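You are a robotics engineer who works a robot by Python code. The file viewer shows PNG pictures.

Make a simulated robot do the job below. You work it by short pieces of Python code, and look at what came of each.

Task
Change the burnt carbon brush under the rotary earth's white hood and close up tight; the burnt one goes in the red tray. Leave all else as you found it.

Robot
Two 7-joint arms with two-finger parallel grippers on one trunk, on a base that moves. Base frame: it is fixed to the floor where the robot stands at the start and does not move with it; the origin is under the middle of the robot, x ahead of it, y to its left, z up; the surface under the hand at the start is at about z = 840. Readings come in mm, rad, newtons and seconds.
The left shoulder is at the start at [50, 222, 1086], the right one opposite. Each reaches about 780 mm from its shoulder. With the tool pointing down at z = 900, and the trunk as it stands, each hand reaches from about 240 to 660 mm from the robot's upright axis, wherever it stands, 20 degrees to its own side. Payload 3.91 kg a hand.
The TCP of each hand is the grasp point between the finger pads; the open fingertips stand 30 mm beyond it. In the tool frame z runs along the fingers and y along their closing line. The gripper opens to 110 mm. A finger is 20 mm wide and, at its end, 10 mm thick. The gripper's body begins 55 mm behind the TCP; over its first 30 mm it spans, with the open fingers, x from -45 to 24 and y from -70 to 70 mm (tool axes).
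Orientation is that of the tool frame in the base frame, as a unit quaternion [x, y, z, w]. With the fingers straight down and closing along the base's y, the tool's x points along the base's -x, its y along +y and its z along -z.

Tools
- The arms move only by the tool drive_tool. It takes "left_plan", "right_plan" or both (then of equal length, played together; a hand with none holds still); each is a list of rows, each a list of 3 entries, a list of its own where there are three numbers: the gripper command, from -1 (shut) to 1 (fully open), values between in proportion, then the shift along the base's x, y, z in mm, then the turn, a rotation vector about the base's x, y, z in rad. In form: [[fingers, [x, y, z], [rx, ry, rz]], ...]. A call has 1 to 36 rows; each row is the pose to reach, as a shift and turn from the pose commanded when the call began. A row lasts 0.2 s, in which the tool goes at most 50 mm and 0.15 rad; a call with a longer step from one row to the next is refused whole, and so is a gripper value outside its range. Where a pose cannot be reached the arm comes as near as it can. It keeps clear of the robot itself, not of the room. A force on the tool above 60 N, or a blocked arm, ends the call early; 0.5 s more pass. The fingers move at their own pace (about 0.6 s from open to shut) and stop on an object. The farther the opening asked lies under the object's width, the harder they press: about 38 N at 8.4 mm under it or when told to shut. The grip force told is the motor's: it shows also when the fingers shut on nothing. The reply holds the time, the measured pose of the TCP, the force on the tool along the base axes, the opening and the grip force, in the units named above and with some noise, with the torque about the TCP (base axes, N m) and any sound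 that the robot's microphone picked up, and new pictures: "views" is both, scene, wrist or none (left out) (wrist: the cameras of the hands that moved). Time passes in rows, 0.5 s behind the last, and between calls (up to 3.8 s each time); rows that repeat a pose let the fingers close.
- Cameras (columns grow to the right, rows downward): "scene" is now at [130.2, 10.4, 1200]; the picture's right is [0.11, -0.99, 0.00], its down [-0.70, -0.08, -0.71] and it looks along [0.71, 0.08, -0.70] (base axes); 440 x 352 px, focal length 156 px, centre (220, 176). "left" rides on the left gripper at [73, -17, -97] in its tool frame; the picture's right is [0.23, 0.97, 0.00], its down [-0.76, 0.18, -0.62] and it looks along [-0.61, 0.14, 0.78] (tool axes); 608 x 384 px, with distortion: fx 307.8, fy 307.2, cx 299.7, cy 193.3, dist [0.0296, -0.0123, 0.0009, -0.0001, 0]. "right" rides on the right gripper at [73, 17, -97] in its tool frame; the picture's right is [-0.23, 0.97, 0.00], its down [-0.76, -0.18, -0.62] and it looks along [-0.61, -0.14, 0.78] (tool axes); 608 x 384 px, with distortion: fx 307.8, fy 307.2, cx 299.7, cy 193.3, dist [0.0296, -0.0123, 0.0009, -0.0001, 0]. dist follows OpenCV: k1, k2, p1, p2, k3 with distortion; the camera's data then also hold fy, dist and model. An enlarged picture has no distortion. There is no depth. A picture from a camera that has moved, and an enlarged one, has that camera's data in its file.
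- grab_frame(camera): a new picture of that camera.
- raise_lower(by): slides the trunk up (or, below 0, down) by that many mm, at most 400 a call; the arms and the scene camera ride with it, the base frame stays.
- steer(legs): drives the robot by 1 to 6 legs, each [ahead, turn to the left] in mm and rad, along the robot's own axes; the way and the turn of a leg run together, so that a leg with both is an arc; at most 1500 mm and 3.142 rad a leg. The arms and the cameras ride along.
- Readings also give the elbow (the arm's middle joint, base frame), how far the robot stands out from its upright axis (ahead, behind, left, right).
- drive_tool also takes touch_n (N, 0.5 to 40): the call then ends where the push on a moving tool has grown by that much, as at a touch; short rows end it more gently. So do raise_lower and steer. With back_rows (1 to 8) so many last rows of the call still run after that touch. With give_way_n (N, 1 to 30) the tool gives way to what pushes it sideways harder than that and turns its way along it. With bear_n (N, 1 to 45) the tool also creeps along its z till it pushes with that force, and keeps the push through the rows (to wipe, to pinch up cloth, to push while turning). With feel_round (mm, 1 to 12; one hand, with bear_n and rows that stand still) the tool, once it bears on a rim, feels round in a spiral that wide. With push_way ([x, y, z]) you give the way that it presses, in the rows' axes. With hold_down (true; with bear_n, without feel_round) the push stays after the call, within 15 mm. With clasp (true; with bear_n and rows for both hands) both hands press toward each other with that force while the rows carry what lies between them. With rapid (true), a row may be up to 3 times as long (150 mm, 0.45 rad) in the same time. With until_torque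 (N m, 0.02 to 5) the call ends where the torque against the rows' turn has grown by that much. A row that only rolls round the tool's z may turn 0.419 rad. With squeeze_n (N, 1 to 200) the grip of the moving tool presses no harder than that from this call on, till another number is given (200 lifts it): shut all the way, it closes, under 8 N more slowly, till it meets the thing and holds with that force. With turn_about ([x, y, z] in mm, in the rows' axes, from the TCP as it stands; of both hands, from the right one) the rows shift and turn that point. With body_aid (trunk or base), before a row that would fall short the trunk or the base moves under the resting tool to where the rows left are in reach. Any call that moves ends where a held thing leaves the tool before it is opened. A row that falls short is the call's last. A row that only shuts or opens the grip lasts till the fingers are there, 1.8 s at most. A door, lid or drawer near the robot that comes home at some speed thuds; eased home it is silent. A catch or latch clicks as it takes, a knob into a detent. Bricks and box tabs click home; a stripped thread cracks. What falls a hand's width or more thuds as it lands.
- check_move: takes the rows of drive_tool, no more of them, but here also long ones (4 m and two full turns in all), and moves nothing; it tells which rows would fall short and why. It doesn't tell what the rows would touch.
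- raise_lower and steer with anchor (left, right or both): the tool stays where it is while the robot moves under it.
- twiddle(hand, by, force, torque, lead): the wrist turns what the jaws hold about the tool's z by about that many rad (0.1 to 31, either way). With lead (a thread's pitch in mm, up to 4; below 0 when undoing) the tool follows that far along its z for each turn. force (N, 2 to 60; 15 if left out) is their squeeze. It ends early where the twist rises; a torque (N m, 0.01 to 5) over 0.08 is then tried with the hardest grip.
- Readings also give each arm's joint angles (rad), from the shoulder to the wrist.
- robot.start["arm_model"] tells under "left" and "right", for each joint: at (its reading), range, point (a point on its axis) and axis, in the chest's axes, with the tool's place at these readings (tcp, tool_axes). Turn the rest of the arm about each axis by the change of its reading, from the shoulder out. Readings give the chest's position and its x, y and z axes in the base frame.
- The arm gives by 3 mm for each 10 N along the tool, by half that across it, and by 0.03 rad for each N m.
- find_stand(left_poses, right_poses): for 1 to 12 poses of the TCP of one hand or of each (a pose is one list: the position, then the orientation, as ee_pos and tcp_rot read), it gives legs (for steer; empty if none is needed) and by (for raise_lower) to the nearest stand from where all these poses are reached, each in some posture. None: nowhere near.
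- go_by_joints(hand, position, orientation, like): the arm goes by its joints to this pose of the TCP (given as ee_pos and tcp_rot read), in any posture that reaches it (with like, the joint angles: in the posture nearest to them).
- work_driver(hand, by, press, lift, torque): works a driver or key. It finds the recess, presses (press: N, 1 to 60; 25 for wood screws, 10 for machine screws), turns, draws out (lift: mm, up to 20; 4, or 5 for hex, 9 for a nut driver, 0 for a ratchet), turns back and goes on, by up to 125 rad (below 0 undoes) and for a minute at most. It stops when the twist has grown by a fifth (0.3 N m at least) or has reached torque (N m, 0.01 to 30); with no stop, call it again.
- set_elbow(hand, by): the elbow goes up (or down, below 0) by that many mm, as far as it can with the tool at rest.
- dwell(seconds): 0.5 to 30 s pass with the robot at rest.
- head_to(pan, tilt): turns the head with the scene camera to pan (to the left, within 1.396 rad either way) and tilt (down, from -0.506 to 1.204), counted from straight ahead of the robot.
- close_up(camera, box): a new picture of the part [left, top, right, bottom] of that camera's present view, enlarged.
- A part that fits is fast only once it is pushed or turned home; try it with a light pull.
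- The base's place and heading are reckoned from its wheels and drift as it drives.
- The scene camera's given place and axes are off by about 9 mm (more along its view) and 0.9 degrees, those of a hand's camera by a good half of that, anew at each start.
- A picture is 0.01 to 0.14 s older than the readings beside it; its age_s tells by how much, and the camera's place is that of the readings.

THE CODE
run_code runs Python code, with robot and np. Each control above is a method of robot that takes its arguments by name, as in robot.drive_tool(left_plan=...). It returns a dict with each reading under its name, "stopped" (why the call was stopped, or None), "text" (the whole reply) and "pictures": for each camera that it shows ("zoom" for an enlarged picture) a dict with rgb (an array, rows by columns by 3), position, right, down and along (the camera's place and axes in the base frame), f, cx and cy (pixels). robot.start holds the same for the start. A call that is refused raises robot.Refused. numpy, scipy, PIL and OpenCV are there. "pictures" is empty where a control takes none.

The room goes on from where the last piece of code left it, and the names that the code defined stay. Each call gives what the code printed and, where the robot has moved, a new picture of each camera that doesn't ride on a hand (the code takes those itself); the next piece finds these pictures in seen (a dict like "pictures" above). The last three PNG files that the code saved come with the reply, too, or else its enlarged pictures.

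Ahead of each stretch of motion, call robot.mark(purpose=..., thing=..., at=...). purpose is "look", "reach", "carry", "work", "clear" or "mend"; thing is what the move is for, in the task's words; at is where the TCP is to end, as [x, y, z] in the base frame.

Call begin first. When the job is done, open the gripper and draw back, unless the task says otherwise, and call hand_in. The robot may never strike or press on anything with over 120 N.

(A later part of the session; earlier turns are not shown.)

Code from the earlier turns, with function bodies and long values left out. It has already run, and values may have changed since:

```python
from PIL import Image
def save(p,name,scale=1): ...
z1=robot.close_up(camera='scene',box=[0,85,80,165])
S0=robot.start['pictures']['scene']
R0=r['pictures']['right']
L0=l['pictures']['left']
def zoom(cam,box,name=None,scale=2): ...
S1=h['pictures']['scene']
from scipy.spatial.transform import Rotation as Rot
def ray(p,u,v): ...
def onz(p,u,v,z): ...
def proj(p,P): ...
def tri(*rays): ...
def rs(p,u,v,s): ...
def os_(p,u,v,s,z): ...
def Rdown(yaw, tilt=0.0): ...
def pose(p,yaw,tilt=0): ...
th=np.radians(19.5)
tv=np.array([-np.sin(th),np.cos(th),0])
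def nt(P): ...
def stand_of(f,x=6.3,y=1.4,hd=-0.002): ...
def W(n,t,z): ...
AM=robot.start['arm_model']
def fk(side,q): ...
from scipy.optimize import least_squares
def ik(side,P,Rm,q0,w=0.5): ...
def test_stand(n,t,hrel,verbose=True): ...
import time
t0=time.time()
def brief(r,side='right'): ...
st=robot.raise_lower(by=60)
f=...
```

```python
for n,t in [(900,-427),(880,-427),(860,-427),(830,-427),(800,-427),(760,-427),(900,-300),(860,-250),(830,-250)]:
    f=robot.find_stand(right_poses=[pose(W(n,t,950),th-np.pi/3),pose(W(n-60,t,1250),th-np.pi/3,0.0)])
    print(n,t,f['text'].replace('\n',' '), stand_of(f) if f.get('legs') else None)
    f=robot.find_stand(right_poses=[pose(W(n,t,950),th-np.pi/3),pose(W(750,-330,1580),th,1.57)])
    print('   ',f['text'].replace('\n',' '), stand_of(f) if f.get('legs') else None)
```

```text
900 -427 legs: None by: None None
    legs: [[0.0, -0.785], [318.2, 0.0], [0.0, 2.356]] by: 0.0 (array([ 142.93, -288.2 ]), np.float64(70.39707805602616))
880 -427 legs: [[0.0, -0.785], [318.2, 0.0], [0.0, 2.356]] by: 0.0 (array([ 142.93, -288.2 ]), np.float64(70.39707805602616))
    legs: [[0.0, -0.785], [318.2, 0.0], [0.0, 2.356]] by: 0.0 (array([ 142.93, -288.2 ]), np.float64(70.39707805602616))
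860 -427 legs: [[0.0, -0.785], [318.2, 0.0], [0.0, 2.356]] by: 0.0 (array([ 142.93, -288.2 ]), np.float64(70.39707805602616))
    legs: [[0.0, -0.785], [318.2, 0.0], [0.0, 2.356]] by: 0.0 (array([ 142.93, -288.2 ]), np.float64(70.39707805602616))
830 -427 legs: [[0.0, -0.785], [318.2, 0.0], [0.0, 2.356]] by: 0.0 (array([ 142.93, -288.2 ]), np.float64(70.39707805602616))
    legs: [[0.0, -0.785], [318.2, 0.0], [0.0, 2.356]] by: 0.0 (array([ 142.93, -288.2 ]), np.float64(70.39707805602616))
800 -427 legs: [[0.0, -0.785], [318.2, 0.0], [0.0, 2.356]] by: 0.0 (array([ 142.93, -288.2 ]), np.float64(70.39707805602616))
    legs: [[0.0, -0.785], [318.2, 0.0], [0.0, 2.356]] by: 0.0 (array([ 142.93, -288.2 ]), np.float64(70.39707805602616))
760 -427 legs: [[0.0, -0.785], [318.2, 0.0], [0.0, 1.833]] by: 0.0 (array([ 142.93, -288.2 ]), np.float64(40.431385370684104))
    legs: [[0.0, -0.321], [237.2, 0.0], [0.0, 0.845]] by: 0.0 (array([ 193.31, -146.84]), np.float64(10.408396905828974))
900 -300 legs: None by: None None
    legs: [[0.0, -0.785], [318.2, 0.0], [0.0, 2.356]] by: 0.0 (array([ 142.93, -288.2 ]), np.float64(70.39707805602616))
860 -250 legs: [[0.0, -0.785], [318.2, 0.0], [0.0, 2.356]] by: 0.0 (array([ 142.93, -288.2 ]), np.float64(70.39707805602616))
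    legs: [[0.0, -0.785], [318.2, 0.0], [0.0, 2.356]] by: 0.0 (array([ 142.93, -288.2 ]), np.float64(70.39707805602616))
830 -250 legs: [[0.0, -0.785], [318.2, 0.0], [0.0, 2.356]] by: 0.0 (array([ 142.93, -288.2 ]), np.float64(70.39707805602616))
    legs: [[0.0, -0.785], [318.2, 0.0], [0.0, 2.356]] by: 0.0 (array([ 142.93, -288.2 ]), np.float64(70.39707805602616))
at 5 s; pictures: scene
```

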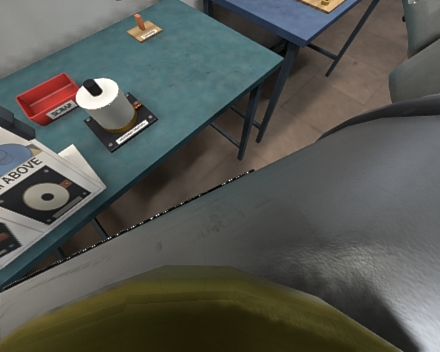

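```python
Zp=z1 # later overwritten, use S0/S1
def ont(p,u,v,s,t):
    o,d=rs(p,u,v,s); return o+d*(t-o@tv)/(d@tv)
S3=seen['scene']
print('bottom corner',nt(os_(S0,162,214,1,840)),nt(os_(S1,484,456,2,840)),nt(os_(L0,398,62,1.5,840)),nt(os_(S3,106,188,1,840)))
print('rear corner',nt(os_(S0,164,167,1,840)),nt(os_(S1,515,372,2,840)),nt(os_(S3,74,144,1,840)))
for t in (68,72,76): print(t,nt(ont(S0,130,89,1,t)),nt(ont(S1,534,228,2,t)))
print('edge point', nt(tri(rs(S0,147,211,1),rs(L0,453,72,1.5))[0]), nt(tri(rs(S0,137,173,1),rs(L0,464,245,1.5))[0]))
def test_stand(n,t,hrel,zc=1147):
    O=W(n,t,zc); Rh=Rot.from_euler('z',th+np.radians(hrel))
    O=O+Rh.apply([-6,-2,0])
    q=np.array(AM['right']['at'])
    for name,P,yaw in [('hood up',W(538,-84,1080),30),('hood',W(538,-84,980),30),('low',W(538,-84,905),30),('low+60',W(538,-84,905),90),('low-60',W(538,-84,905),-60),('park',W(640,-260,955),30),('tray',W(750,-20,900),30),('spare up',W(904,-427,960),-90),('spare',W(904,-427,905),-90)]:
        q,e=ik('right',Rh.inv().apply(P-O),(Rh.inv()*Rdown(th+np.radians(yaw))).as_matrix(),q)
        print(name,q,round(e,1),'elbow',nt(Rh.apply(fk('right',q)[2][3])+O))
test_stand(141,-305,65)
```

```text
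bottom corner [378.16  66.01 840.  ] [384.35  71.52 840.  ] [372.64  67.37 840.  ] [373.88  68.87 840.  ]
rear corner [571.65  65.97 840.  ] [576.65  71.6  840.  ] [559.22  64.67 840.  ]
68 [ 513.14   68.   1103.38] [ 462.79   68.   1122.41]
72 [ 528.37   72.   1099.58] [ 494.18   72.   1114.05]
76 [ 543.59   76.   1095.78] [ 525.57   76.   1105.7 ]
edge point [375.13  95.82 867.55] [420.2   94.83 954.59]
hood up [ 1.7   1.08 -1.29  2.   -1.34  1.9  -1.56] 0.0 elbow [ 658.29 -327.49 1172.12]
hood [ 1.5   1.15 -1.41  2.09 -1.55  1.67 -1.58] 0.0 elbow [ 660.6  -343.66 1140.34]
low [ 1.35  1.14 -1.5   2.08 -1.71  1.5  -1.59] 0.0 elbow [ 659.31 -344.96 1117.78]
low+60 [ 1.38  1.14 -1.53  2.08 -1.71  1.49 -2.64] 0.0 elbow [ 659.54 -344.53 1120.53]
low-60 [ 1.31  1.14 -1.45  2.08 -1.72  1.52 -0.02] 0.0 elbow [ 658.81 -345.7  1112.83]
park [ 1.39  1.88 -1.44  2.23 -1.55  1.51 -2.18] 0.0 elbow [ 596.4  -544.82 1161.89]
tray [ 1.41  0.96 -1.49  1.11 -1.63  1.48 -2.38] 0.0 elbow [ 651.28 -289.81 1117.67]
spare up [ 1.44  1.7  -1.47  0.89 -1.54  1.56 -1.24] 0.0 elbow [ 625.16 -501.8  1151.35]
spare [ 1.36  1.67 -1.64  0.87 -1.37  1.37 -1.26] 0.0 elbow [ 628.52 -495.46 1147.68]
at 5 s; pictures: none, as the robot has not moved
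```

```python
robot.mark(purpose='reach',thing='white hood of the rotary earth',at=[391,-99,1226])
st=robot.raise_lower(by=60); brief(st,'left')
for n,t in [(900,-427),(860,-427),(800,-427),(760,-427),(730,-427)]:
    f=robot.find_stand(right_poses=[pose(W(n,t,1000),th-np.pi/3),pose(W(n-60,t,1310),th-np.pi/3,0.0)])
    print(n,t,f['text'].replace('\n',' '), stand_of(f) if f.get('legs') else None)
    f=robot.find_stand(right_poses=[pose(W(n,t,1000),th-np.pi/3),pose(W(750,-330,1640),th,1.57)])
    print('   ',f['text'].replace('\n',' '), stand_of(f) if f.get('legs') else None)
print(st['robot x, y, heading'])
```

```text
stopped: None
time: 5.8 | left_ee_pos: [338.7, 219.2, 1134.7] | left_tcp_rot: [0.0, 1.0, 0.001, -0.001] | left_force: [0.4, 0.5, -0.3] | left_moment: [0.02, 0.01, -0.03] | left_opening: 110.2 | left_grip_force: 0.0 | left_joint angles: [1.691, 1.021, -1.257, 2.157, 1.866, -1.88, 1.192] | left_elbow: [219.3, 465.2, 1232.8] | chest position: [0.7, 0.2, 1204.7]
900 -427 legs: None by: None None
    legs: [[0.0, -0.785], [318.2, 0.0], [0.0, 2.356]] by: 0.0 (array([ 142.93, -288.2 ]), np.float64(70.39707805602616))
860 -427 legs: [[0.0, -0.785], [318.2, 0.0], [0.0, 2.356]] by: 0.0 (array([ 142.93, -288.2 ]), np.float64(70.39707805602616))
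    legs: [[0.0, -0.785], [318.2, 0.0], [0.0, 2.356]] by: 0.0 (array([ 142.93, -288.2 ]), np.float64(70.39707805602616))
800 -427 legs: [[0.0, -0.785], [318.2, 0.0], [0.0, 2.356]] by: 0.0 (array([ 142.93, -288.2 ]), np.float64(70.39707805602616))
    legs: [[0.0, -0.785], [318.2, 0.0], [0.0, 2.356]] by: 0.0 (array([ 142.93, -288.2 ]), np.float64(70.39707805602616))
760 -427 legs: [[0.0, -0.785], [318.2, 0.0], [0.0, 1.833]] by: 0.0 (array([ 142.93, -288.2 ]), np.float64(40.431385370684104))
    legs: [[0.0, -0.321], [237.2, 0.0], [0.0, 0.845]] by: 0.0 (array([ 193.31, -146.84]), np.float64(10.408396905828974))
730 -427 legs: [[0.0, -0.321], [237.2, 0.0], [0.0, 0.845]] by: 0.0 (array([ 193.31, -146.84]), np.float64(10.408396905828974))
    legs: [[0.0, -0.321], [237.2, 0.0], [0.0, 0.845]] by: 0.0 (array([ 193.31, -146.84]), np.float64(10.408396905828974))
[6.3, 1.4, -0.002]
at 6 s; pictures: scene
```

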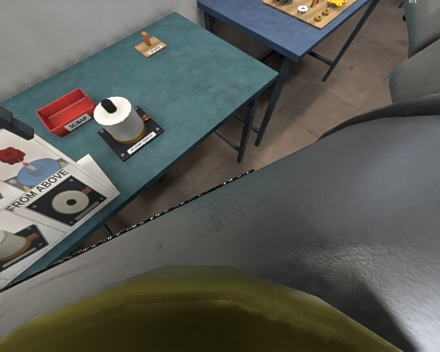

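```python
S4=seen['scene']
zoom('scene',[0,130,80,194],'a.png')
ZS4=zoom('scene',[115,15,188,73],'b.png')
l=robot.grab_frame(camera='left'); Image.fromarray(l['pictures']['left']['rgb'][::-1,::-1]).save('c.png')
```

```text
at 6 s; pictures: a.png, b.png, c.png
```

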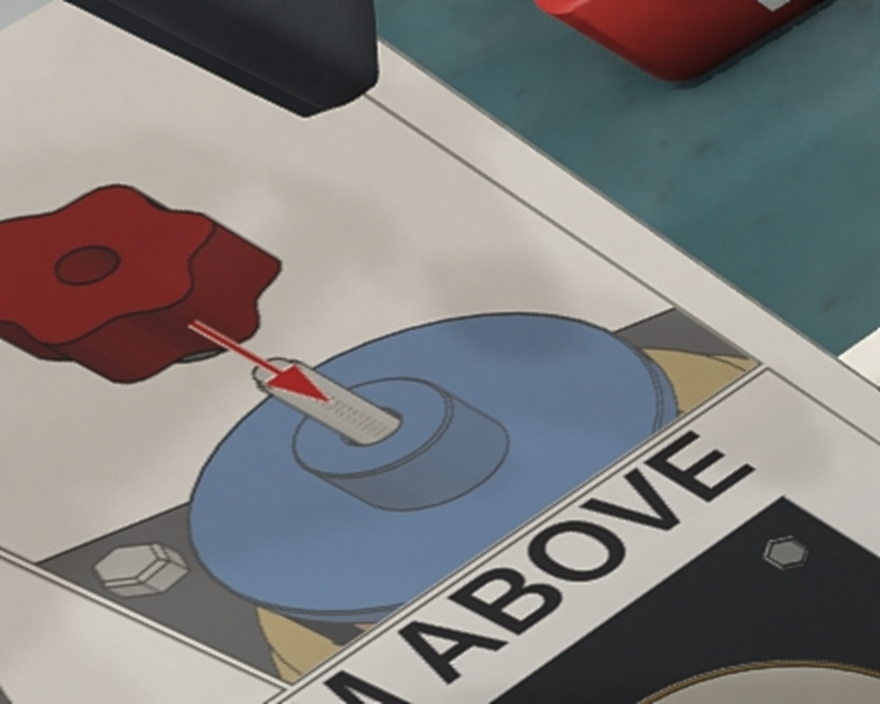

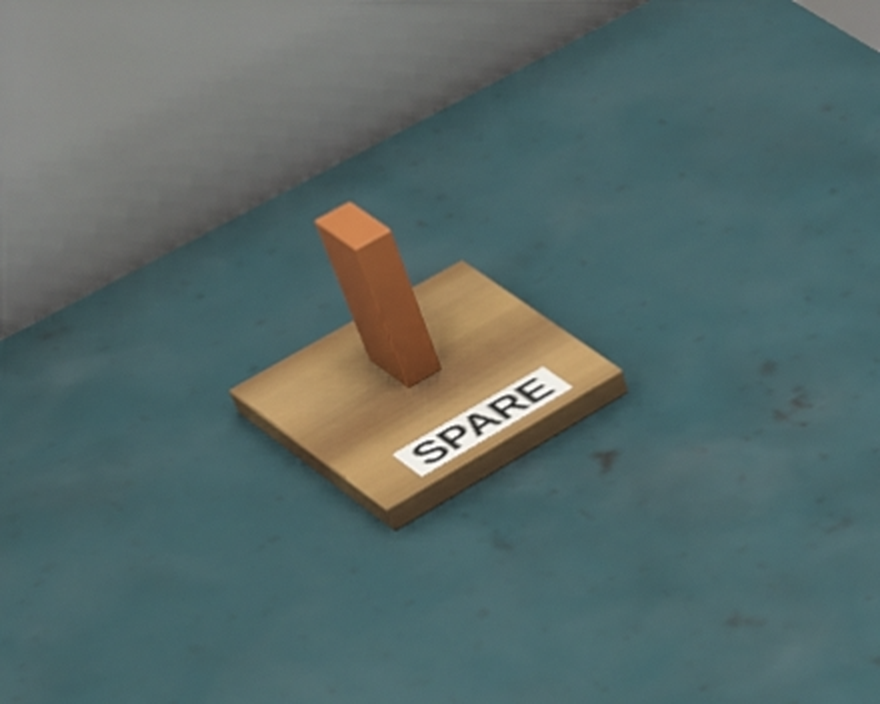

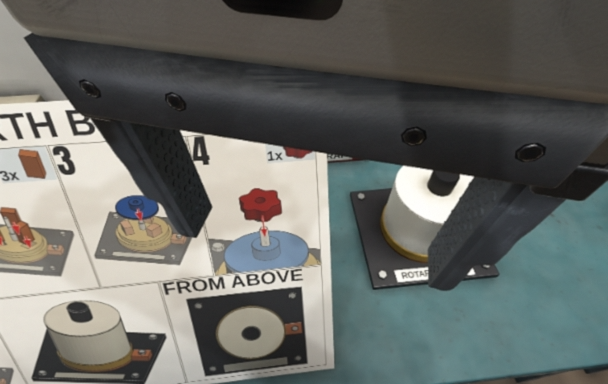

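```python
print('spare',[nt(os_(ZS4,u,v,2,848)) for u,v in [(371,359),(409,387),(441,368)]])
G=W(142,-293,0); x0,y0,h0=st['robot x, y, heading']
d=G[:2]-[x0,y0]; b=np.arctan2(d[1],d[0]); H=th+np.radians(68)
legs=[[0,float(b-h0)],[float(np.linalg.norm(d)),0],[0,float(H-b)]]
print(legs)
end=G+Rot.from_euler('z',H).apply([385,-100,1226])
robot.mark(purpose='reach',thing='white hood of the rotary earth',at=[float(v) for v in end])
st=robot.steer(legs=legs); print(st['text'])
if st['stopped'] is None:
    st=robot.head_to(pan=-0.8,tilt=0.85); brief(st)
    save(st['pictures']['scene'],'a.png',2)
```

```text
spare [array([ 886.37, -393.45,  848.  ]), array([ 862.65, -393.62,  848.  ]), array([ 863.4 , -408.68,  848.  ])]
[[0, -0.7940065683699513], [322.14336738986157, 0], [0, 2.3231696638649897]]
time: 15.3
left_ee_pos: [36.7, 126.0, 1136.3]
left_tcp_rot: [-0.681, 0.732, 0.0, 0.0]
left_force: [-0.1, 0.5, 0.3]
left_moment: [0.0, -0.02, 0.01]
left_opening: 110.2
left_grip_force: 0.0
left_joint angles: [1.693, 1.021, -1.253, 2.157, 1.868, -1.881, 1.194]
left_elbow: [-216.5, 27.2, 1233.9]
right_ee_pos: [357.6, 155.2, 1227.0]
right_tcp_rot: [-0.681, 0.733, 0.0, 0.0]
right_force: [-0.5, 0.4, -0.5]
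right_moment: [-0.01, -0.02, 0.01]
right_opening: 110.0
right_grip_force: 0.1
right_joint angles: [1.855, 0.483, -1.215, 1.684, -1.234, 2.012, -1.819]
right_elbow: [596.7, 55.2, 1288.1]
trunk travel left (down, up): [-447.0, 35.0]
robot x, y, heading: [231.5, -224.7, 1.499]
stands out: [436.0, 293.0, 531.0, 411.0]
chest position: [232.5, -226.0, 1205.0]
chest axes: [[0.0726, 0.9974, 0.0], [-0.9974, 0.0726, -0.0002], [-0.0002, 0.0, 1.0]]
head pan, tilt: [-0.449, 1.199]
stopped: None
time: 16.5 | right_ee_pos: [358.3, 155.7, 1227.5] | right_tcp_rot: [-0.681, 0.733, 0.0, 0.0] | right_force: [-0.7, -0.2, -0.4] | right_moment: [-0.01, 0.04, -0.02] | right_opening: 110.0 | right_grip_force: 0.1 | right_joint angles: [1.855, 0.483, -1.213, 1.684, -1.234, 2.012, -1.819] | right_elbow: [596.7, 55.2, 1288.1] | chest position: [232.7, -226.0, 1205.0]
at 17 s; pictures: scene, a.png
```

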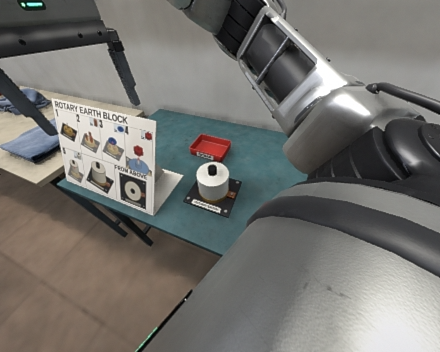

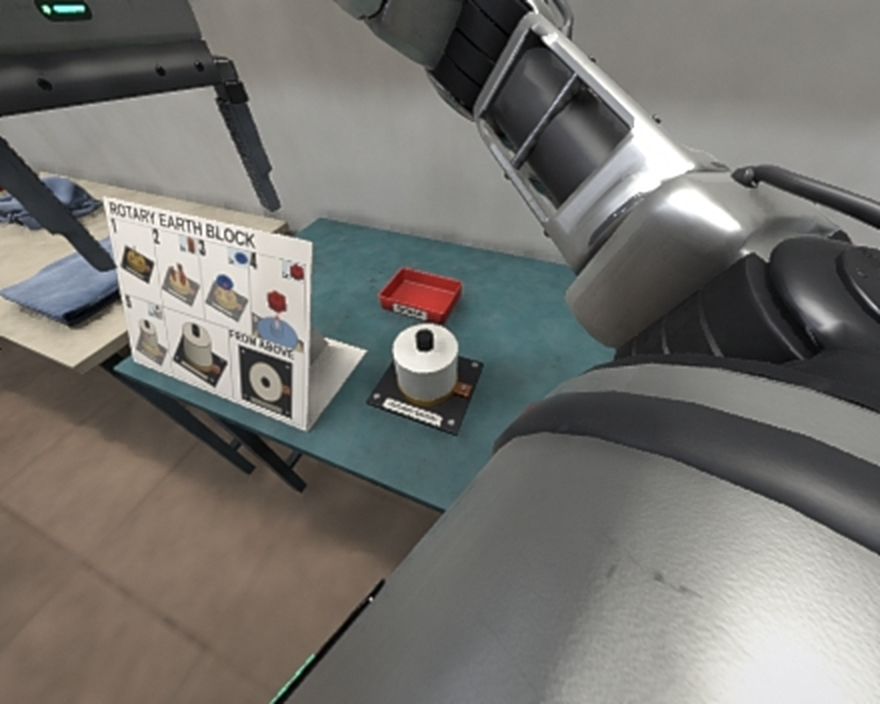

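```python
def zoom_at(cam,P,half,name=None,scale=None,base=None,flip=False):
    base=base or robot.grab_frame(camera=cam)['pictures'][cam]
    u,v=proj(base,P)[0]; Hh,Ww=base['rgb'].shape[:2]
    hw=half*Ww/Hh
    u=np.clip(u,hw,Ww-hw); v=np.clip(v,half,Hh-half)
    p=robot.close_up(camera=cam,box=[float(u-hw),float(v-half),float(u+hw),float(v+half)])['pictures']['zoom']
    if name: save(p,name,scale or 2)
    return p
S5=st['pictures']['scene']
A1=zoom_at('scene',[535,103,895],36,'a.png')
R1=robot.grab_frame(camera='right'); print(R1['text']); R1=R1['pictures']['right']; save(R1,'b.png',1.5)
B1=zoom_at('right',[535,103,895],110,'c.png')
```

```text
taken
at 17 s; pictures: a.png, b.png, c.png
```

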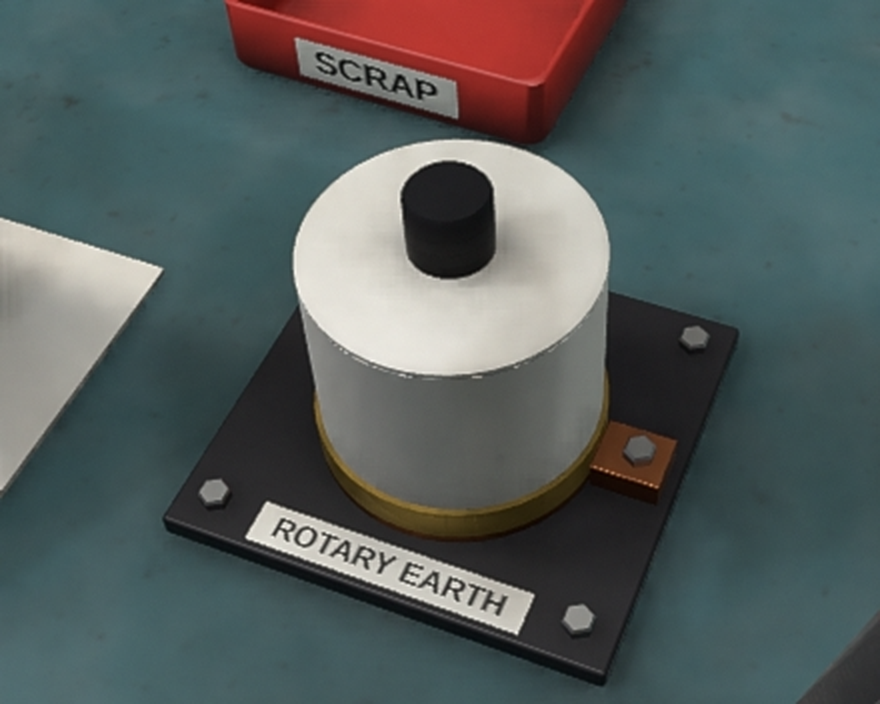

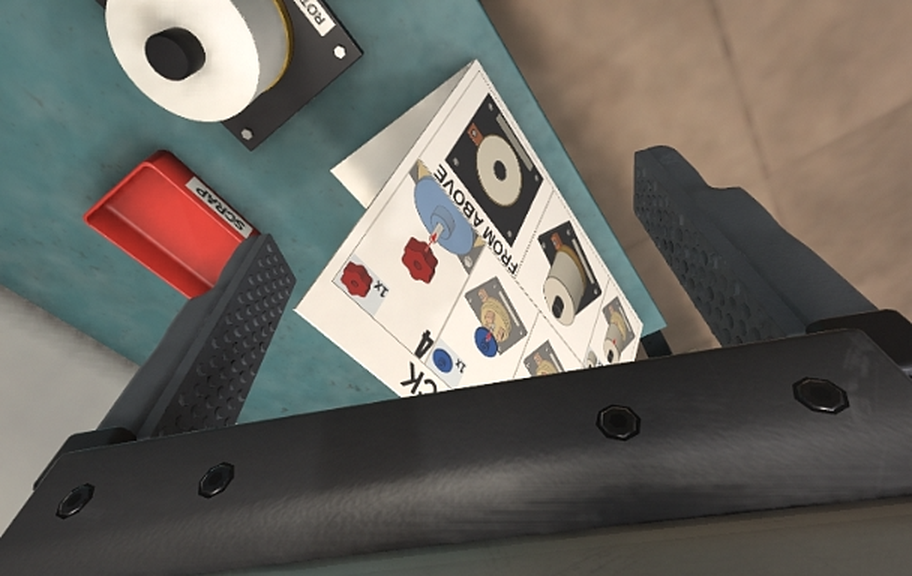

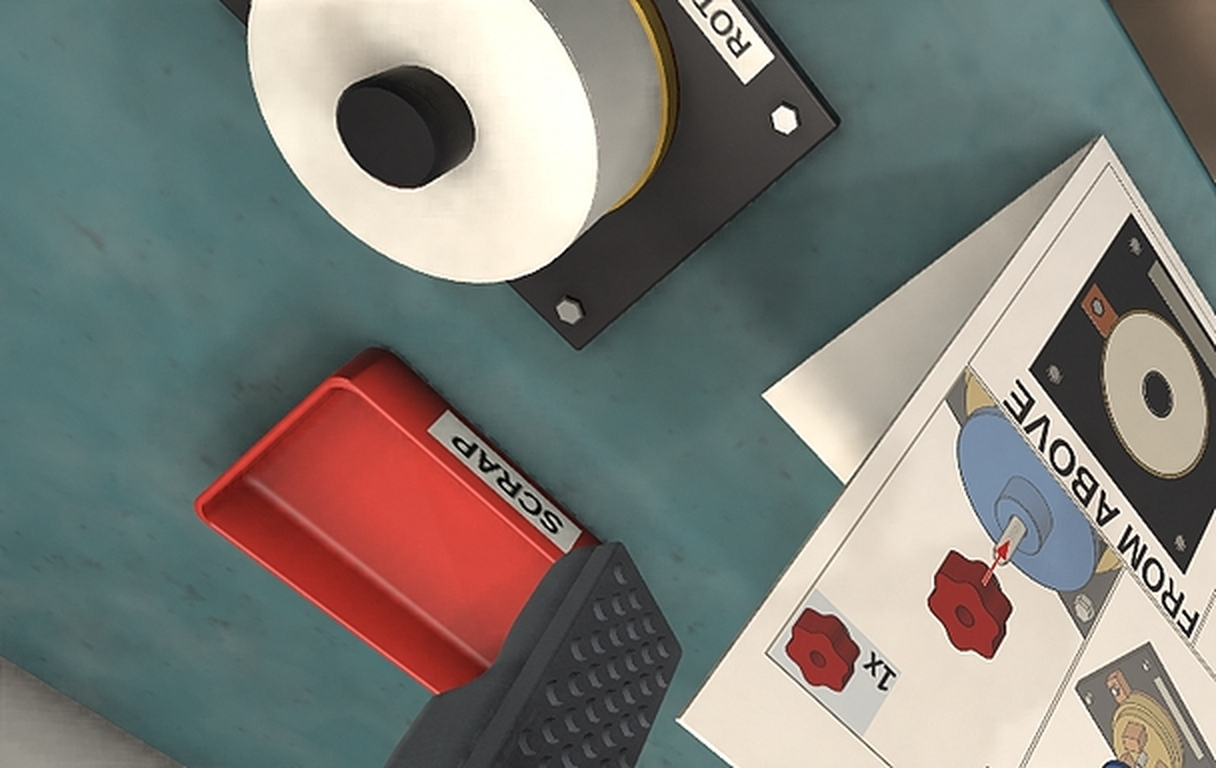

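```python
stB1=st
print('knob top',tri(rs(A1,447,191,2),rs(B1,385,132,2)))
print('bolt NL',tri(rs(A1,213,491,2),rs(B1,784,119,2)))
print('poster top',tri(rs(S5,312,241,2),rs(B1,676,720,2)))
print('poster rear',tri(rs(A1,163,269,2),rs(B1,762,395,2)))
print('tray NR',tri(rs(A1,541,84,2),rs(B1,339,378,2)))
print('bolts scene',[os_(A1,u,v,2,853) for u,v in [(213,491),(579,618),(695,336)]])
print('bolts hand',[os_(B1,u,v,2,853) for u,v in [(784,119),(568,310)]])
print('tray',[os_(S5,u,v,2,872) for u,v in [(379,294),(401,267),(462,280),(441,311)]],[os_(B1,u,v,2,872) for u,v in [(339,378),(195,506)]])
def cur(r,side='right'): return np.array(r[side+'_ee_pos'],float),Rot.from_quat(r[side+'_tcp_rot'])
def grip(mm): return float(np.clip(mm/55.0-1,-1,1))
def path_rows(P0,R0_,pts,R1_,g0,g1,vmax=40,wmax=0.13,nmin=2,rot_span=(0,1),g_span=(0,1),smooth=0):
    # pts: waypoints (absolute); corners rounded by Chaikin, eased in and out
    Q=[np.array(P0,float)]+[np.array(p,float) for p in pts]
    if smooth and len(Q)>2:
        N=[Q[0]]
        for i in range(1,len(Q)-1):
            a,b,c=Q[i-1],Q[i],Q[i+1]; sm=smooth[i-1] if hasattr(smooth,'__len__') else smooth
            la,lc=np.linalg.norm(a-b),np.linalg.norm(c-b)
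            A=b+(a-b)/la*min(sm,la*(0.5 if i>1 else 0.99)); C=b+(c-b)/lc*min(sm,lc*(0.5 if i<len(Q)-2 else 0.99))
            for u in np.linspace(0,1,12): N.append((1-u)**2*A+2*u*(1-u)*b+u*u*C)
        N.append(Q[-1]); Q=N
    Q=np.array(Q); s=np.r_[0,np.cumsum(np.linalg.norm(np.diff(Q,axis=0),axis=1))]; L=max(s[-1],1e-6)
    rv=(R1_*R0_.inv()).as_rotvec()
    for n in range(nmin,37):
        k=np.arange(n)+0.5; ramp=max(1.0,min(3.0,n/2))
        w=np.minimum(1,np.minimum(k,n-k)/ramp+0.1); u=np.cumsum(w)/w.sum()
        X=np.c_[[np.interp(u*L,s,Q[:,j]) for j in range(3)]].T-Q[0]
        ur=np.clip((u-rot_span[0])/(rot_span[1]-rot_span[0]),0,1); ug=np.clip((u-g_span[0])/(g_span[1]-g_span[0]),0,1)
        if np.linalg.norm(np.diff(np.r_[[[0,0,0]],X],axis=0),axis=1).max()<=vmax and np.diff(np.r_[0,ur]).max()*np.linalg.norm(rv)<=wmax: break
    return [[float(g0+(g1-g0)*ug[i]),[float(v) for v in X[i]],[float(v) for v in rv*ur[i]]] for i in range(n)]
P,Rc=cur(st)
YAW=np.radians(10)
rows=path_rows(P,Rc,[[520,95,1200],[532,103,1060]],Rdown(YAW),1,grip(70),smooth=80,rot_span=(0,0.85))
print(len(rows)); print(robot.check_move(right_plan=rows)['text'])
```

```text
knob top (array([537.42,  95.91, 980.56]), [2.06, 2.06])
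bolt NL (array([458.62, 143.28, 858.53]), [1.06, 1.06])
poster top (array([ 482.14,  234.28, 1107.46]), [3.04, 3.04])
poster rear (array([525.14, 250.24, 841.92]), [1.29, 1.29])
tray NR (array([678.09, 174.33, 883.09]), [1.4, 1.4])
bolts scene [array([459.43, 146.65, 853.  ]), array([504.13,  14.88, 853.  ]), array([628.19,  56.32, 853.  ])]
bolts hand [array([461.15, 143.84, 853.  ]), array([585.57, 184.66, 853.  ])]
tray [array([642.  , 335.86, 872.  ]), array([749.93, 373.26, 872.  ]), array([804.34, 224.48, 872.  ]), array([687.6 , 191.62, 872.  ])] [array([688.45, 176.57, 872.  ]), array([797.82, 209.23, 872.  ])]
15
every row is in reach
at 17 s; pictures: scene
```

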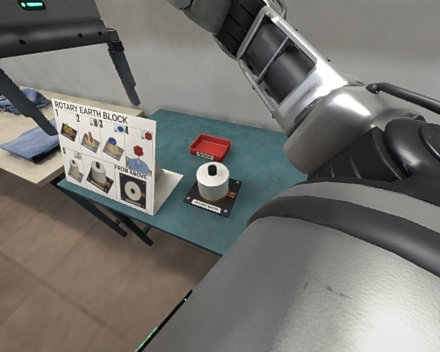

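```python
rows=path_rows(P,Rc,[[530,90,1200],[540,98,1055]],Rdown(YAW),1,grip(70),smooth=80,rot_span=(0,0.85))
robot.mark(purpose='reach',thing='white hood',at=[540,98,985])
st=robot.drive_tool(right_plan=rows); brief(st)
stB2=st
R2=robot.grab_frame(camera='right')['pictures']['right']; save(R2,'a.png',2)
A2=zoom_at('scene',[540,98,980],70,'b.png')
```

```text
stopped: None
time: 19.9 | right_ee_pos: [540.7, 97.5, 1054.8] | right_tcp_rot: [-0.087, 0.996, -0.002, 0.0] | right_force: [0.3, -1.1, 0.2] | right_moment: [-0.01, 0.01, -0.05] | right_opening: 70.4 | right_grip_force: 0.1 | right_joint angles: [1.916, 1.257, -1.812, 2.18, -1.431, 1.587, -0.906] | right_elbow: [741.4, -109.9, 1237.8] | right joints allow a turn about the tool's z of: [3.84, -2.094] | chest position: [232.7, -225.9, 1205.1]
at 20 s; pictures: scene, a.png, b.png
```

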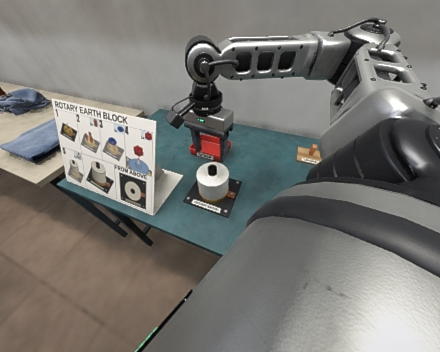

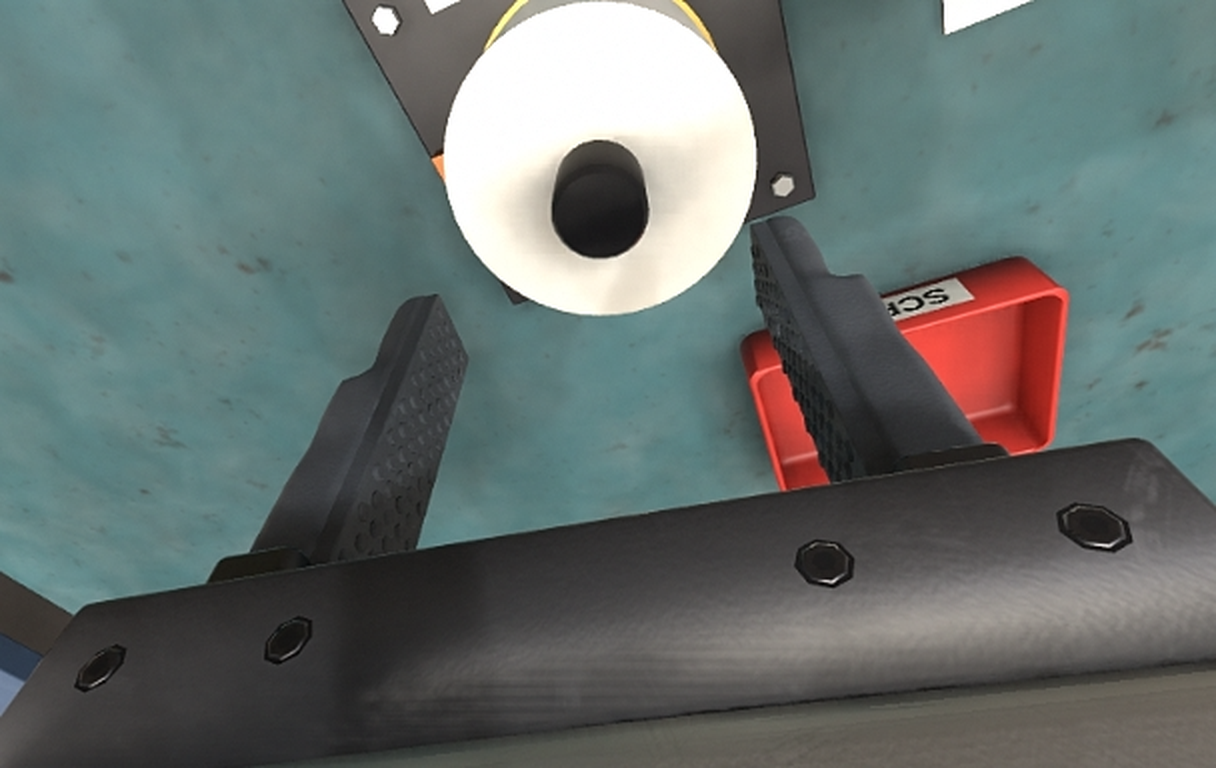

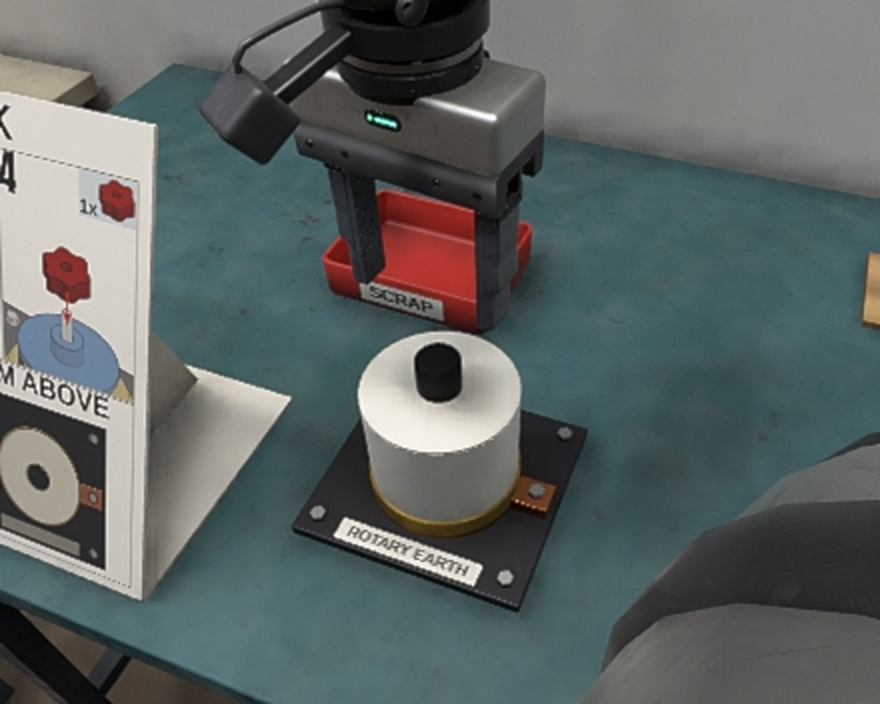

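```python
C2a=zoom('right',[170,0,430,164],'a.png')
C2b=zoom('right',[190,70,420,215],'b.png')
A2b=zoom_at('scene',[540,98,1000],30,'c.png')
P,Rc=cur(st)
for sy in (-1,1):
    for sx in (1,-1):
        print(sx,sy,(proj(C2b,P+Rc.apply([sx*10,sy*35.2,30]))[0]+0.5)*2-0.5,(proj(A2b,P+Rc.apply([sx*10,sy*35.2,30]))[0]+0.5)*2-0.5)
for p,s in ((R0,robot.start),(R1,stB1),(R2,st),(C2a,st)):
    P_,R_=cur(s); print(R_.inv().apply(p['position']-P_),[np.round(R_.inv().apply(p[k]),4).tolist() for k in ('right','down','along')])
```

```text
1 -1 [178.72 392.57] [548.79 352.26]
-1 -1 [256.91 569.95] [590.82 301.47]
1 1 [973.16 221.89] [295.5  252.61]
-1 1 [991.41 425.32] [341.75 206.95]
[ 69.6   15.21 -96.93] [[-0.2271, 0.9739, -0.0027], [-0.7605, -0.179, -0.6241], [-0.6084, -0.1396, 0.7813]]
[ 74.01  16.51 -98.  ] [[-0.2294, 0.9733, -0.0021], [-0.76, -0.1805, -0.6244], [-0.6082, -0.1417, 0.7811]]
[ 72.53  16.33 -98.44] [[-0.2287, 0.9735, -0.0002], [-0.761, -0.1788, -0.6236], [-0.607, -0.1425, 0.7818]]
[ 72.53  16.33 -98.44] [[-0.2287, 0.9735, -0.0002], [-0.761, -0.1788, -0.6236], [-0.607, -0.1425, 0.7818]]
at 20 s; pictures: a.png, b.png, c.png
```

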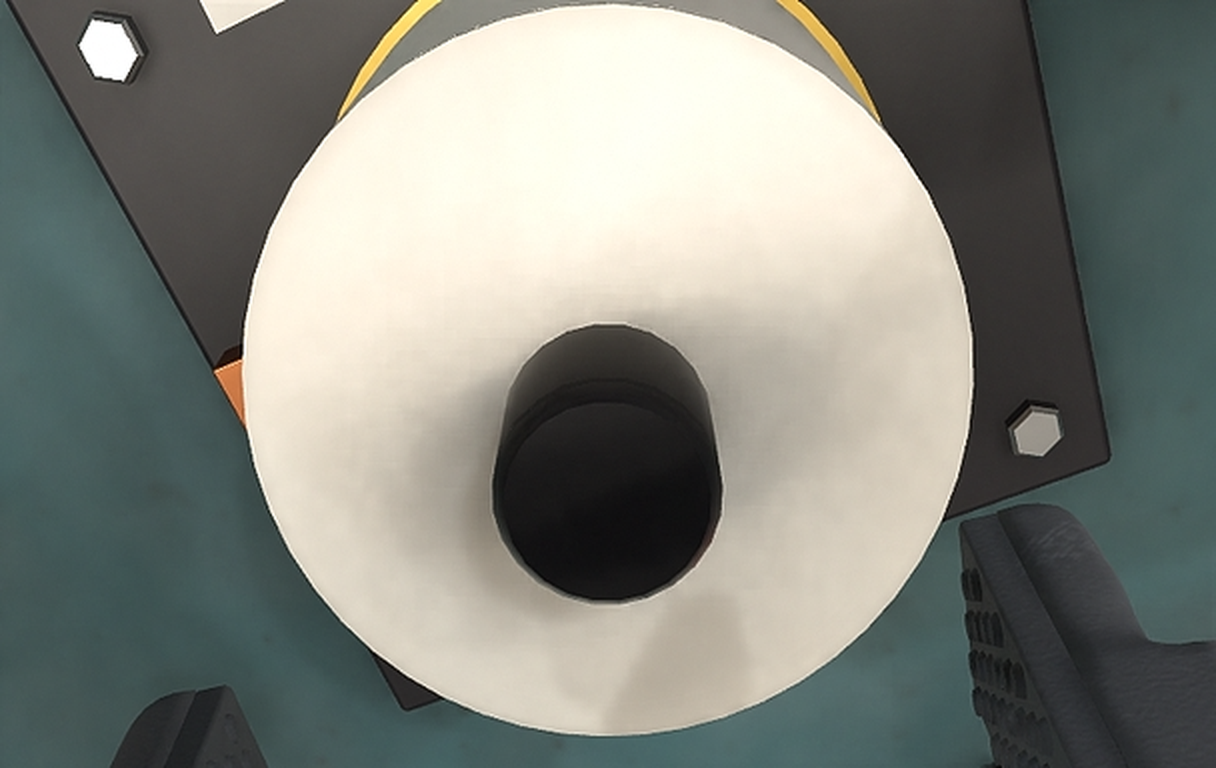

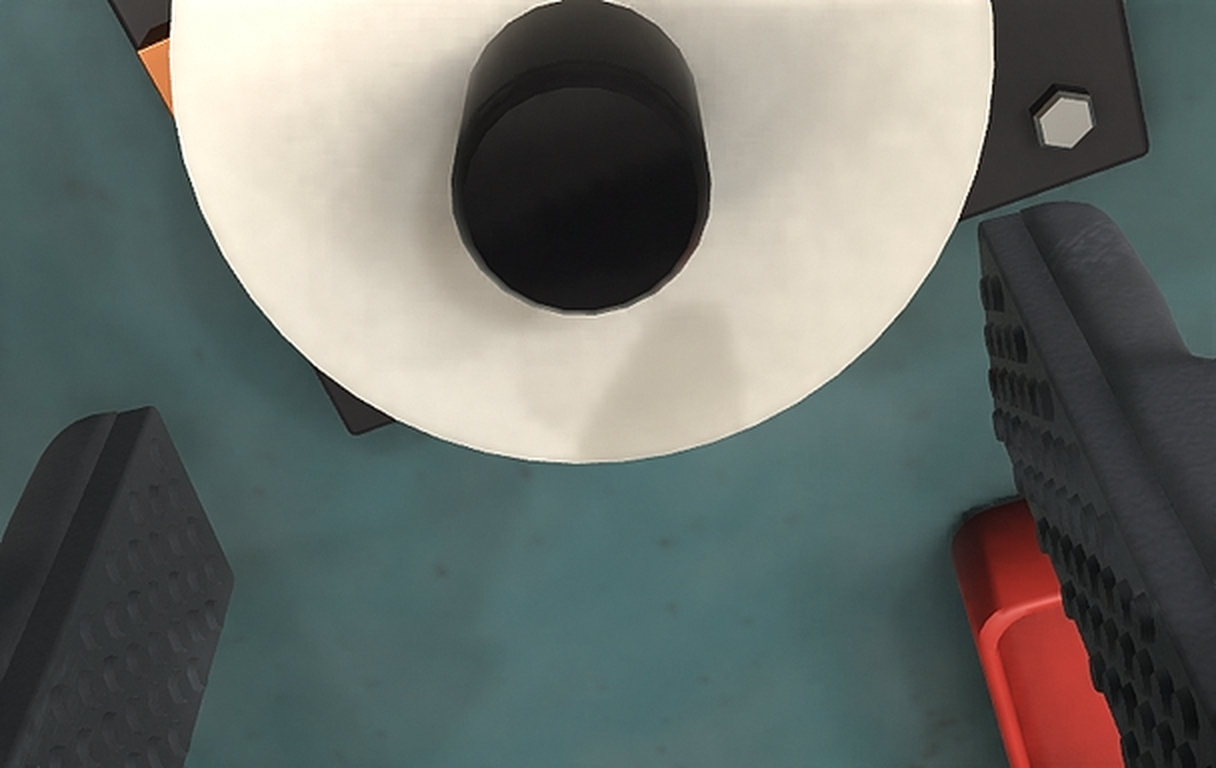

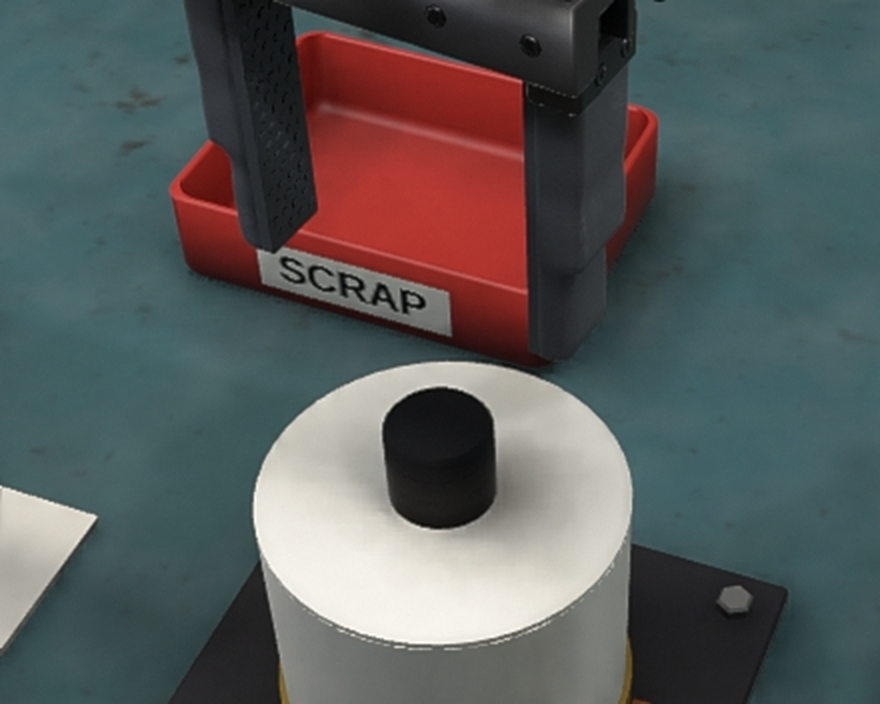

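```python
from scipy.ndimage import map_coordinates, gaussian_filter
def camR(p):
    M=np.c_[p['right'],p['down'],p['along']]; U,_,V=np.linalg.svd(M); return Rot.from_matrix(U@V)
MR=Rot.concatenate([cur(s)[1].inv()*camR(p) for p,s in ((R0,robot.start),(R1,stB1),(R2,stB2))]).mean()
MT=np.array([72.8,16.7,-97.3])
def tool_est(p,s):
    P_,R_=cur(s); R2_=camR(p)*MR.inv(); Rm=Rot.concatenate([R_,R2_]).mean()
    return 0.65*P_+0.35*(p['position']-Rm.apply(MT)),Rm
def with_pose(p,pos,R):
    q=dict(p); M=R.as_matrix(); q.update(position=np.array(pos),right=M[:,0],down=M[:,1],along=M[:,2]); return q
def circ(c,r,a): return np.c_[c[0]+r*np.cos(a),c[1]+r*np.sin(a),np.full(len(a),c[2])]
def edge_pts(p,c,r,a,w=6,sign=0,thr=4,chan=None):
    img=p['rgb'].astype(float); img=gaussian_filter(img,(0.6,0.6,0))
    uv=proj(p,circ(c,r,a)); tg=proj(p,circ(c,r,a+0.01))-uv; nr=np.c_[tg[:,1],-tg[:,0]]; nr/=np.linalg.norm(nr,axis=1)[:,None]
    nr*=np.sign(((uv-proj(p,c))*nr).sum(1))[:,None]
    s=np.arange(-w,w+.01,0.25); out=[]
    for q,n in zip(uv,nr):
        X=q+s[:,None]*n
        if X.min()<0 or X[:,0].max()>img.shape[1]-1 or X[:,1].max()>img.shape[0]-1: continue
        v=np.array([map_coordinates(img[...,k],[X[:,1],X[:,0]],order=1) for k in range(3)]).T
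        g=np.gradient(gaussian_filter(v,(2,0)),axis=0)*4
        g=g@np.array(chan) if chan is not None else (np.linalg.norm(g,axis=1)/1.73 if sign==0 else sign*g.mean(1))
        i=np.argmax(g)
        if g[i]>thr and 0<i<len(s)-1: out.append(X[i])
    return np.array(out)
def un(u,v,s): return np.array([(u+0.5)/s-0.5,(v+0.5)/s-0.5])
def onz_many(p,uv,z):
    d=p['along']+((uv[:,0]-p['cx'])/p['f'])[:,None]*p['right']+((uv[:,1]-p['cy'])/p['f'])[:,None]*p['down']
    return p['position']+d*((z-p['position'][2])/d[:,2])[:,None]
def fitc(X,r=None):
    f=lambda c: np.hypot(X[:,0]-c[0],X[:,1]-c[1])-(c[2] if r is None else r)
    A=np.c_[2*X[:,:2],np.ones(len(X))]; s=np.linalg.lstsq(A,(X[:,:2]**2).sum(1),rcond=None)[0]
    s=least_squares(f,[s[0],s[1],np.sqrt(s[2]+s[0]**2+s[1]**2)],loss='cauchy',f_scale=0.2); return s.x,s.fun
def ring(p,pts,s,z,arc=(0,360),w=4,sign=0,chan=None,n=72):
    c,_=fitc(np.array([os_(p,u,v,s,z) for u,v in pts]))
    e=edge_pts(p,[c[0],c[1],z],c[2],np.radians(np.linspace(*arc,n,endpoint=False)),w,sign,chan=chan)
    c,res=fitc(onz_many(p,e,z)); e=e[np.abs(res)<0.45]; print('ring',c,len(e),np.median(np.abs(res)).round(2)); return e
eA=ring(A1,[(293,260),(450,139),(610,255),(450,376)],2,950,sign=-1)
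eB=ring(B1,[(248,40),(330,205),(480,283),(598,160)],2,950,sign=-1)
eC=ring(C2a,[(243,370),(608,4),(974,370),(608,736)],2,950,sign=-1)
views={'B1':tool_est(R1,stB1),'B2':tool_est(R2,stB2)}
# observations
obs=[('B1',B1,'NL',un(784,119,2)),('B1',B1,'FL',un(568,310,2)),('B1',B1,'K',un(385,132,2)),('B1',B1,'PT',un(676,720,2)),('B1',B1,'PR',un(762,395,2)),
     ('B2',C2a,'NR',un(108,50,2)),('B2',C2a,'FL',un(1036,434,2)),('B2',C2a,'K',un(607,500,2)),('B2',R2,'PR',un(945,35,2)),
     ('S',A1,'NL',un(213,491,2)),('S',A1,'NR',un(579,618,2)),('S',A1,'FR',un(695,336,2)),('S',A1,'K',un(447,191,2)),('S',A1,'PR',un(163,269,2)),('S',A2,'PT',un(157,125,2))]
rings=[('S',A1,'hood',eA),('B1',B1,'hood',eB),('B2',C2a,'hood',eC)]
fobs=[('B2','B2',C2b,(1,-1,70.4),un(153,405,2)),('B2','B2',C2b,(-1,-1,70.4),un(235,578,2)),('B2','B2',C2b,(1,1,70.4),un(978,222,2)),
      ('B1','B1',B1,(1,-1,110),un(621,541,2)),('B1','B1',B1,(-1,-1,110),un(682,652,2)),('B1','B1',R1,(1,1,110),un(635,152,1.5)),('B1','B1',R1,(-1,1,110),un(633,208,1.5)),
      ('S','B2',A2b,(1,1,70.4),un(273,253,2)),('S','B2',A2b,(-1,1,70.4),un(317,209,2)),('S','B2',A2b,(1,-1,70.4),un(529,352,2))]
Sbase=(np.array(A1['position']),camR(A1))
ring0={'hood':[950,52]}; free0={'PT':[482,234,1107],'PR':[525,250,842]}; axis0={'K':978}; extra=[]
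def BA(verbose=True):
    names=[('m',np.zeros(6)),('s',np.zeros(6)),('ax',[542,98]),('pl',[853,65,70,0.325]),('f',[10,0,30])]
    names+=[('v'+k,np.zeros(6)) for k in views]+[('r'+k,v) for k,v in ring0.items()]+[('p'+k,v) for k,v in free0.items()]+[('a'+k,[v]) for k,v in axis0.items()]
    x0=np.concatenate([np.array(v,float) for _,v in names]); idx={}; i=0
    for k,v in names: idx[k]=slice(i,i+len(v)); i+=len(v)
    def un_(x): return {k:x[s] for k,s in idx.items()}
    def res(x,show=False):
        X=un_(x); T={};C={}
        for k,(P_,R_) in views.items():
            T[k]=(P_+X['v'+k][:3],Rot.from_rotvec(X['v'+k][3:]/100)*R_)
            C[k]=(T[k][0]+T[k][1].apply(MT+X['m'][:3]),T[k][1]*Rot.from_rotvec(X['m'][3:]/100)*MR)
        C['S']=(Sbase[0]+X['s'][:3],Rot.from_rotvec(X['s'][3:]/100)*Sbase[1])
        z,a,b,ang=X['pl']; e1=np.array([np.cos(ang),np.sin(ang),0]);e2=np.array([-np.sin(ang),np.cos(ang),0]);c=np.r_[X['ax'],z]
        PT={'NL':c-a*e1+b*e2,'NR':c-a*e1-b*e2,'FL':c+a*e1+b*e2,'FR':c+a*e1-b*e2}
        for k in free0: PT[k]=X['p'+k]
        for k in axis0: PT[k]=np.r_[X['ax'],X['a'+k]]
        r=[X['m'][:3]/3,X['m'][3:]/0.6,X['s'][:3]/6,X['s'][3:]/1.0,(X['f']-[10,0,30])/[0.5,0.5,0.7]]
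        for k in views: r+= [X['v'+k][:3]/0.6,X['v'+k][3:]/0.2]
        for v,p,nm,uv in obs:
            q=with_pose(p,*C[v]); dep=(PT[nm]-q['position'])@q['along']; e=(proj(q,PT[nm])[0]-uv)
            r.append(e/np.hypot(0.7,0.15*p['f']/dep))
            if show: print(v,nm,(e*dep/p['f']).round(2),end='; ')
        for v,tv_,p,(sx,sy,op),uv in fobs:
            Pf=T[tv_][0]+T[tv_][1].apply([sx*X['f'][0],sy*(op/2+X['f'][1]),X['f'][2]])
            q=with_pose(p,*C[v]); dep=(Pf-q['position'])@q['along']; e=(proj(q,Pf)[0]-uv)
            r.append(e/np.hypot(0.7,0.25*p['f']/dep))
            if show: print(v,'f',(e*dep/p['f']).round(2),end='; ')
        for v,p,nm,e in rings:
            Q=onz_many(with_pose(p,*C[v]),e,X['r'+nm][0]); d=np.hypot(*(Q[:,:2]-X['ax']).T)-X['r'+nm][1]
            r.append(d/0.2*np.sqrt(6/len(d)))
            if show: print(v,nm,d.mean().round(2),d.std().round(2),end='; ')
        for fn in extra: r.append(np.atleast_1d(fn(X)))
        return np.concatenate(r)
    s=least_squares(res,x0,loss='soft_l1',f_scale=2); X=un_(s.x); sd=un_(np.sqrt(np.diag(np.linalg.inv(s.jac.T@s.jac))))
    if verbose: res(s.x,True); print()
    for k in X:
        if verbose or not k.startswith('v'): print(k,X[k],'+-',sd[k])
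    return X
X=BA()
```

```text
ring [538.03  97.98  50.97] 68 0.25
ring [542.17  97.18  51.61] 48 0.06
ring [541.55  96.39  51.37] 69 0.04
B1 NL [0.02 0.03]; B1 FL [0.15 0.52]; B1 K [0.74 1.23]; B1 PT [-0.  0.]; B1 PR [ 0.08 -0.07]; B2 NR [ 0.01 -0.05]; B2 FL [ 0.03 -0.07]; B2 K [0.   0.21]; B2 PR [-0.05  0.1 ]; S NL [ 0.11 -0.04]; S NR [-0.2  -0.05]; S FR [-0.18  0.05]; S K [-0.07  0.3 ]; S PR [-0.09 -0.03]; S PT [-0.  0.]; B2 f [ 0.07 -0.03]; B2 f [-0.16 -0.08]; B2 f [ 0.02 -0.08]; B1 f [ 0.04 -0.07]; B1 f [ 0.16 -0.23]; B1 f [-0.24 -0.08]; B1 f [0.19 0.9 ]; S f [ 0.04 -0.01]; S f [ 0.08 -0.08]; S f [ 0.12 -0.33]; S hood -0.01 0.1; B1 hood 0.04 0.11; B2 hood -0.02 0.05; 
m [-1.91  0.33  1.22 -0.22  0.28  0.7 ] +- [0.5  0.41 0.9  0.2  0.22 0.26]
s [ 3.33 -6.66  4.02  0.79  1.23 -0.65] +- [1.59 1.7  1.76 0.28 0.25 0.4 ]
ax [542.99  97.37] +- [0.71 0.57]
pl [855.36  64.92  69.86   0.31] +- [1.68 0.34 0.38 0.  ]
f [ 9.61  0.79 29.99] +- [0.14 0.23 0.68]
vB1 [ 0.3  -0.02 -0.04 -0.04 -0.09  0.04] +- [0.57 0.54 0.56 0.18 0.17 0.18]
vB2 [-0.34  0.07 -0.    0.04  0.03 -0.03] +- [0.57 0.54 0.56 0.17 0.18 0.18]
rhood [945.62  51.93] +- [1.25 0.22]
pPT [ 487.65  237.28 1103.18] +- [1.23 1.38 1.72]
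pPR [525.62 249.2  842.18] +- [1.21 1.48 2.73]
aK [972.44] +- [1.26]
at 20 s; pictures: none, as the robot has not moved
```

```python
AX=X['ax'].copy()
Pc=views['B2'][0]+X['vB2'][:3]; Rcm=Rdown(YAW); gc=grip(70)
print(Pc,(views['B2'][1]*Rcm.inv()).as_rotvec()*100)
log=[]
def go(pts,R=None,g=None,then=None,hold=0,show=True,kw={},**pk):
    global Pc,Rcm,gc,st
    pts=np.atleast_2d(np.array(pts,float)); R=Rcm if R is None else R; g=gc if g is None else g
    rows=path_rows(Pc,Rcm,pts,R,gc,g,**pk)
    if then is not None: rows.append([then,rows[-1][1],rows[-1][2]]); g=then
    rows+= [rows[-1]]*hold
    st=robot.drive_tool(right_plan=rows,**kw)
    gc=g
    if st['stopped'] is None: Pc=pts[-1].copy(); Rcm=R; log.append((Pc.copy(),cur(st)[0]-Pc))
    else: Pc=cur(st)[0]
    if show: brief(st); print('   off cmd',cur(st)[0]-Pc,(cur(st)[1]*Rcm.inv()).as_rotvec()*100)
    return st
def mark(purpose,thing,at): robot.mark(purpose=purpose,thing=thing,at=[float(round(v,1)) for v in at])
mark('reach','white hood',[*AX,980])
go([*AX,980],g=grip(48),vmax=25,then=-1,hold=2)
stB3=st
R3=robot.grab_frame(camera='right')['pictures']['right']; save(R3,'a.png',2)
A3=zoom_at('scene',[*AX,930],36,'b.png')
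```

```text
[ 540.47   97.44 1055.19] [-0.47  0.   -0.04]
stopped: None
time: 22.3 | right_ee_pos: [542.3, 97.4, 978.6] | right_tcp_rot: [-0.087, 0.996, -0.001, -0.002] | right_force: [1.5, 0.1, 0.1] | right_mean force: [1.16, 0.12, 0.23] | right_moment: [-0.16, 0.19, -0.02] | right_opening: 28.6 | right_grip_force: 37.8 | right_joint angles: [1.737, 1.262, -1.892, 2.182, -1.621, 1.408, -0.901] | right_elbow: [739.9, -107.7, 1219.0] | right joints allow a turn about the tool's z of: [3.84, -2.094] | chest position: [232.9, -225.9, 1205.1]
   off cmd [-0.69  0.03 -1.4 ] [-0.23  0.38 -0.03]
at 22 s; pictures: scene, a.png, b.png
```

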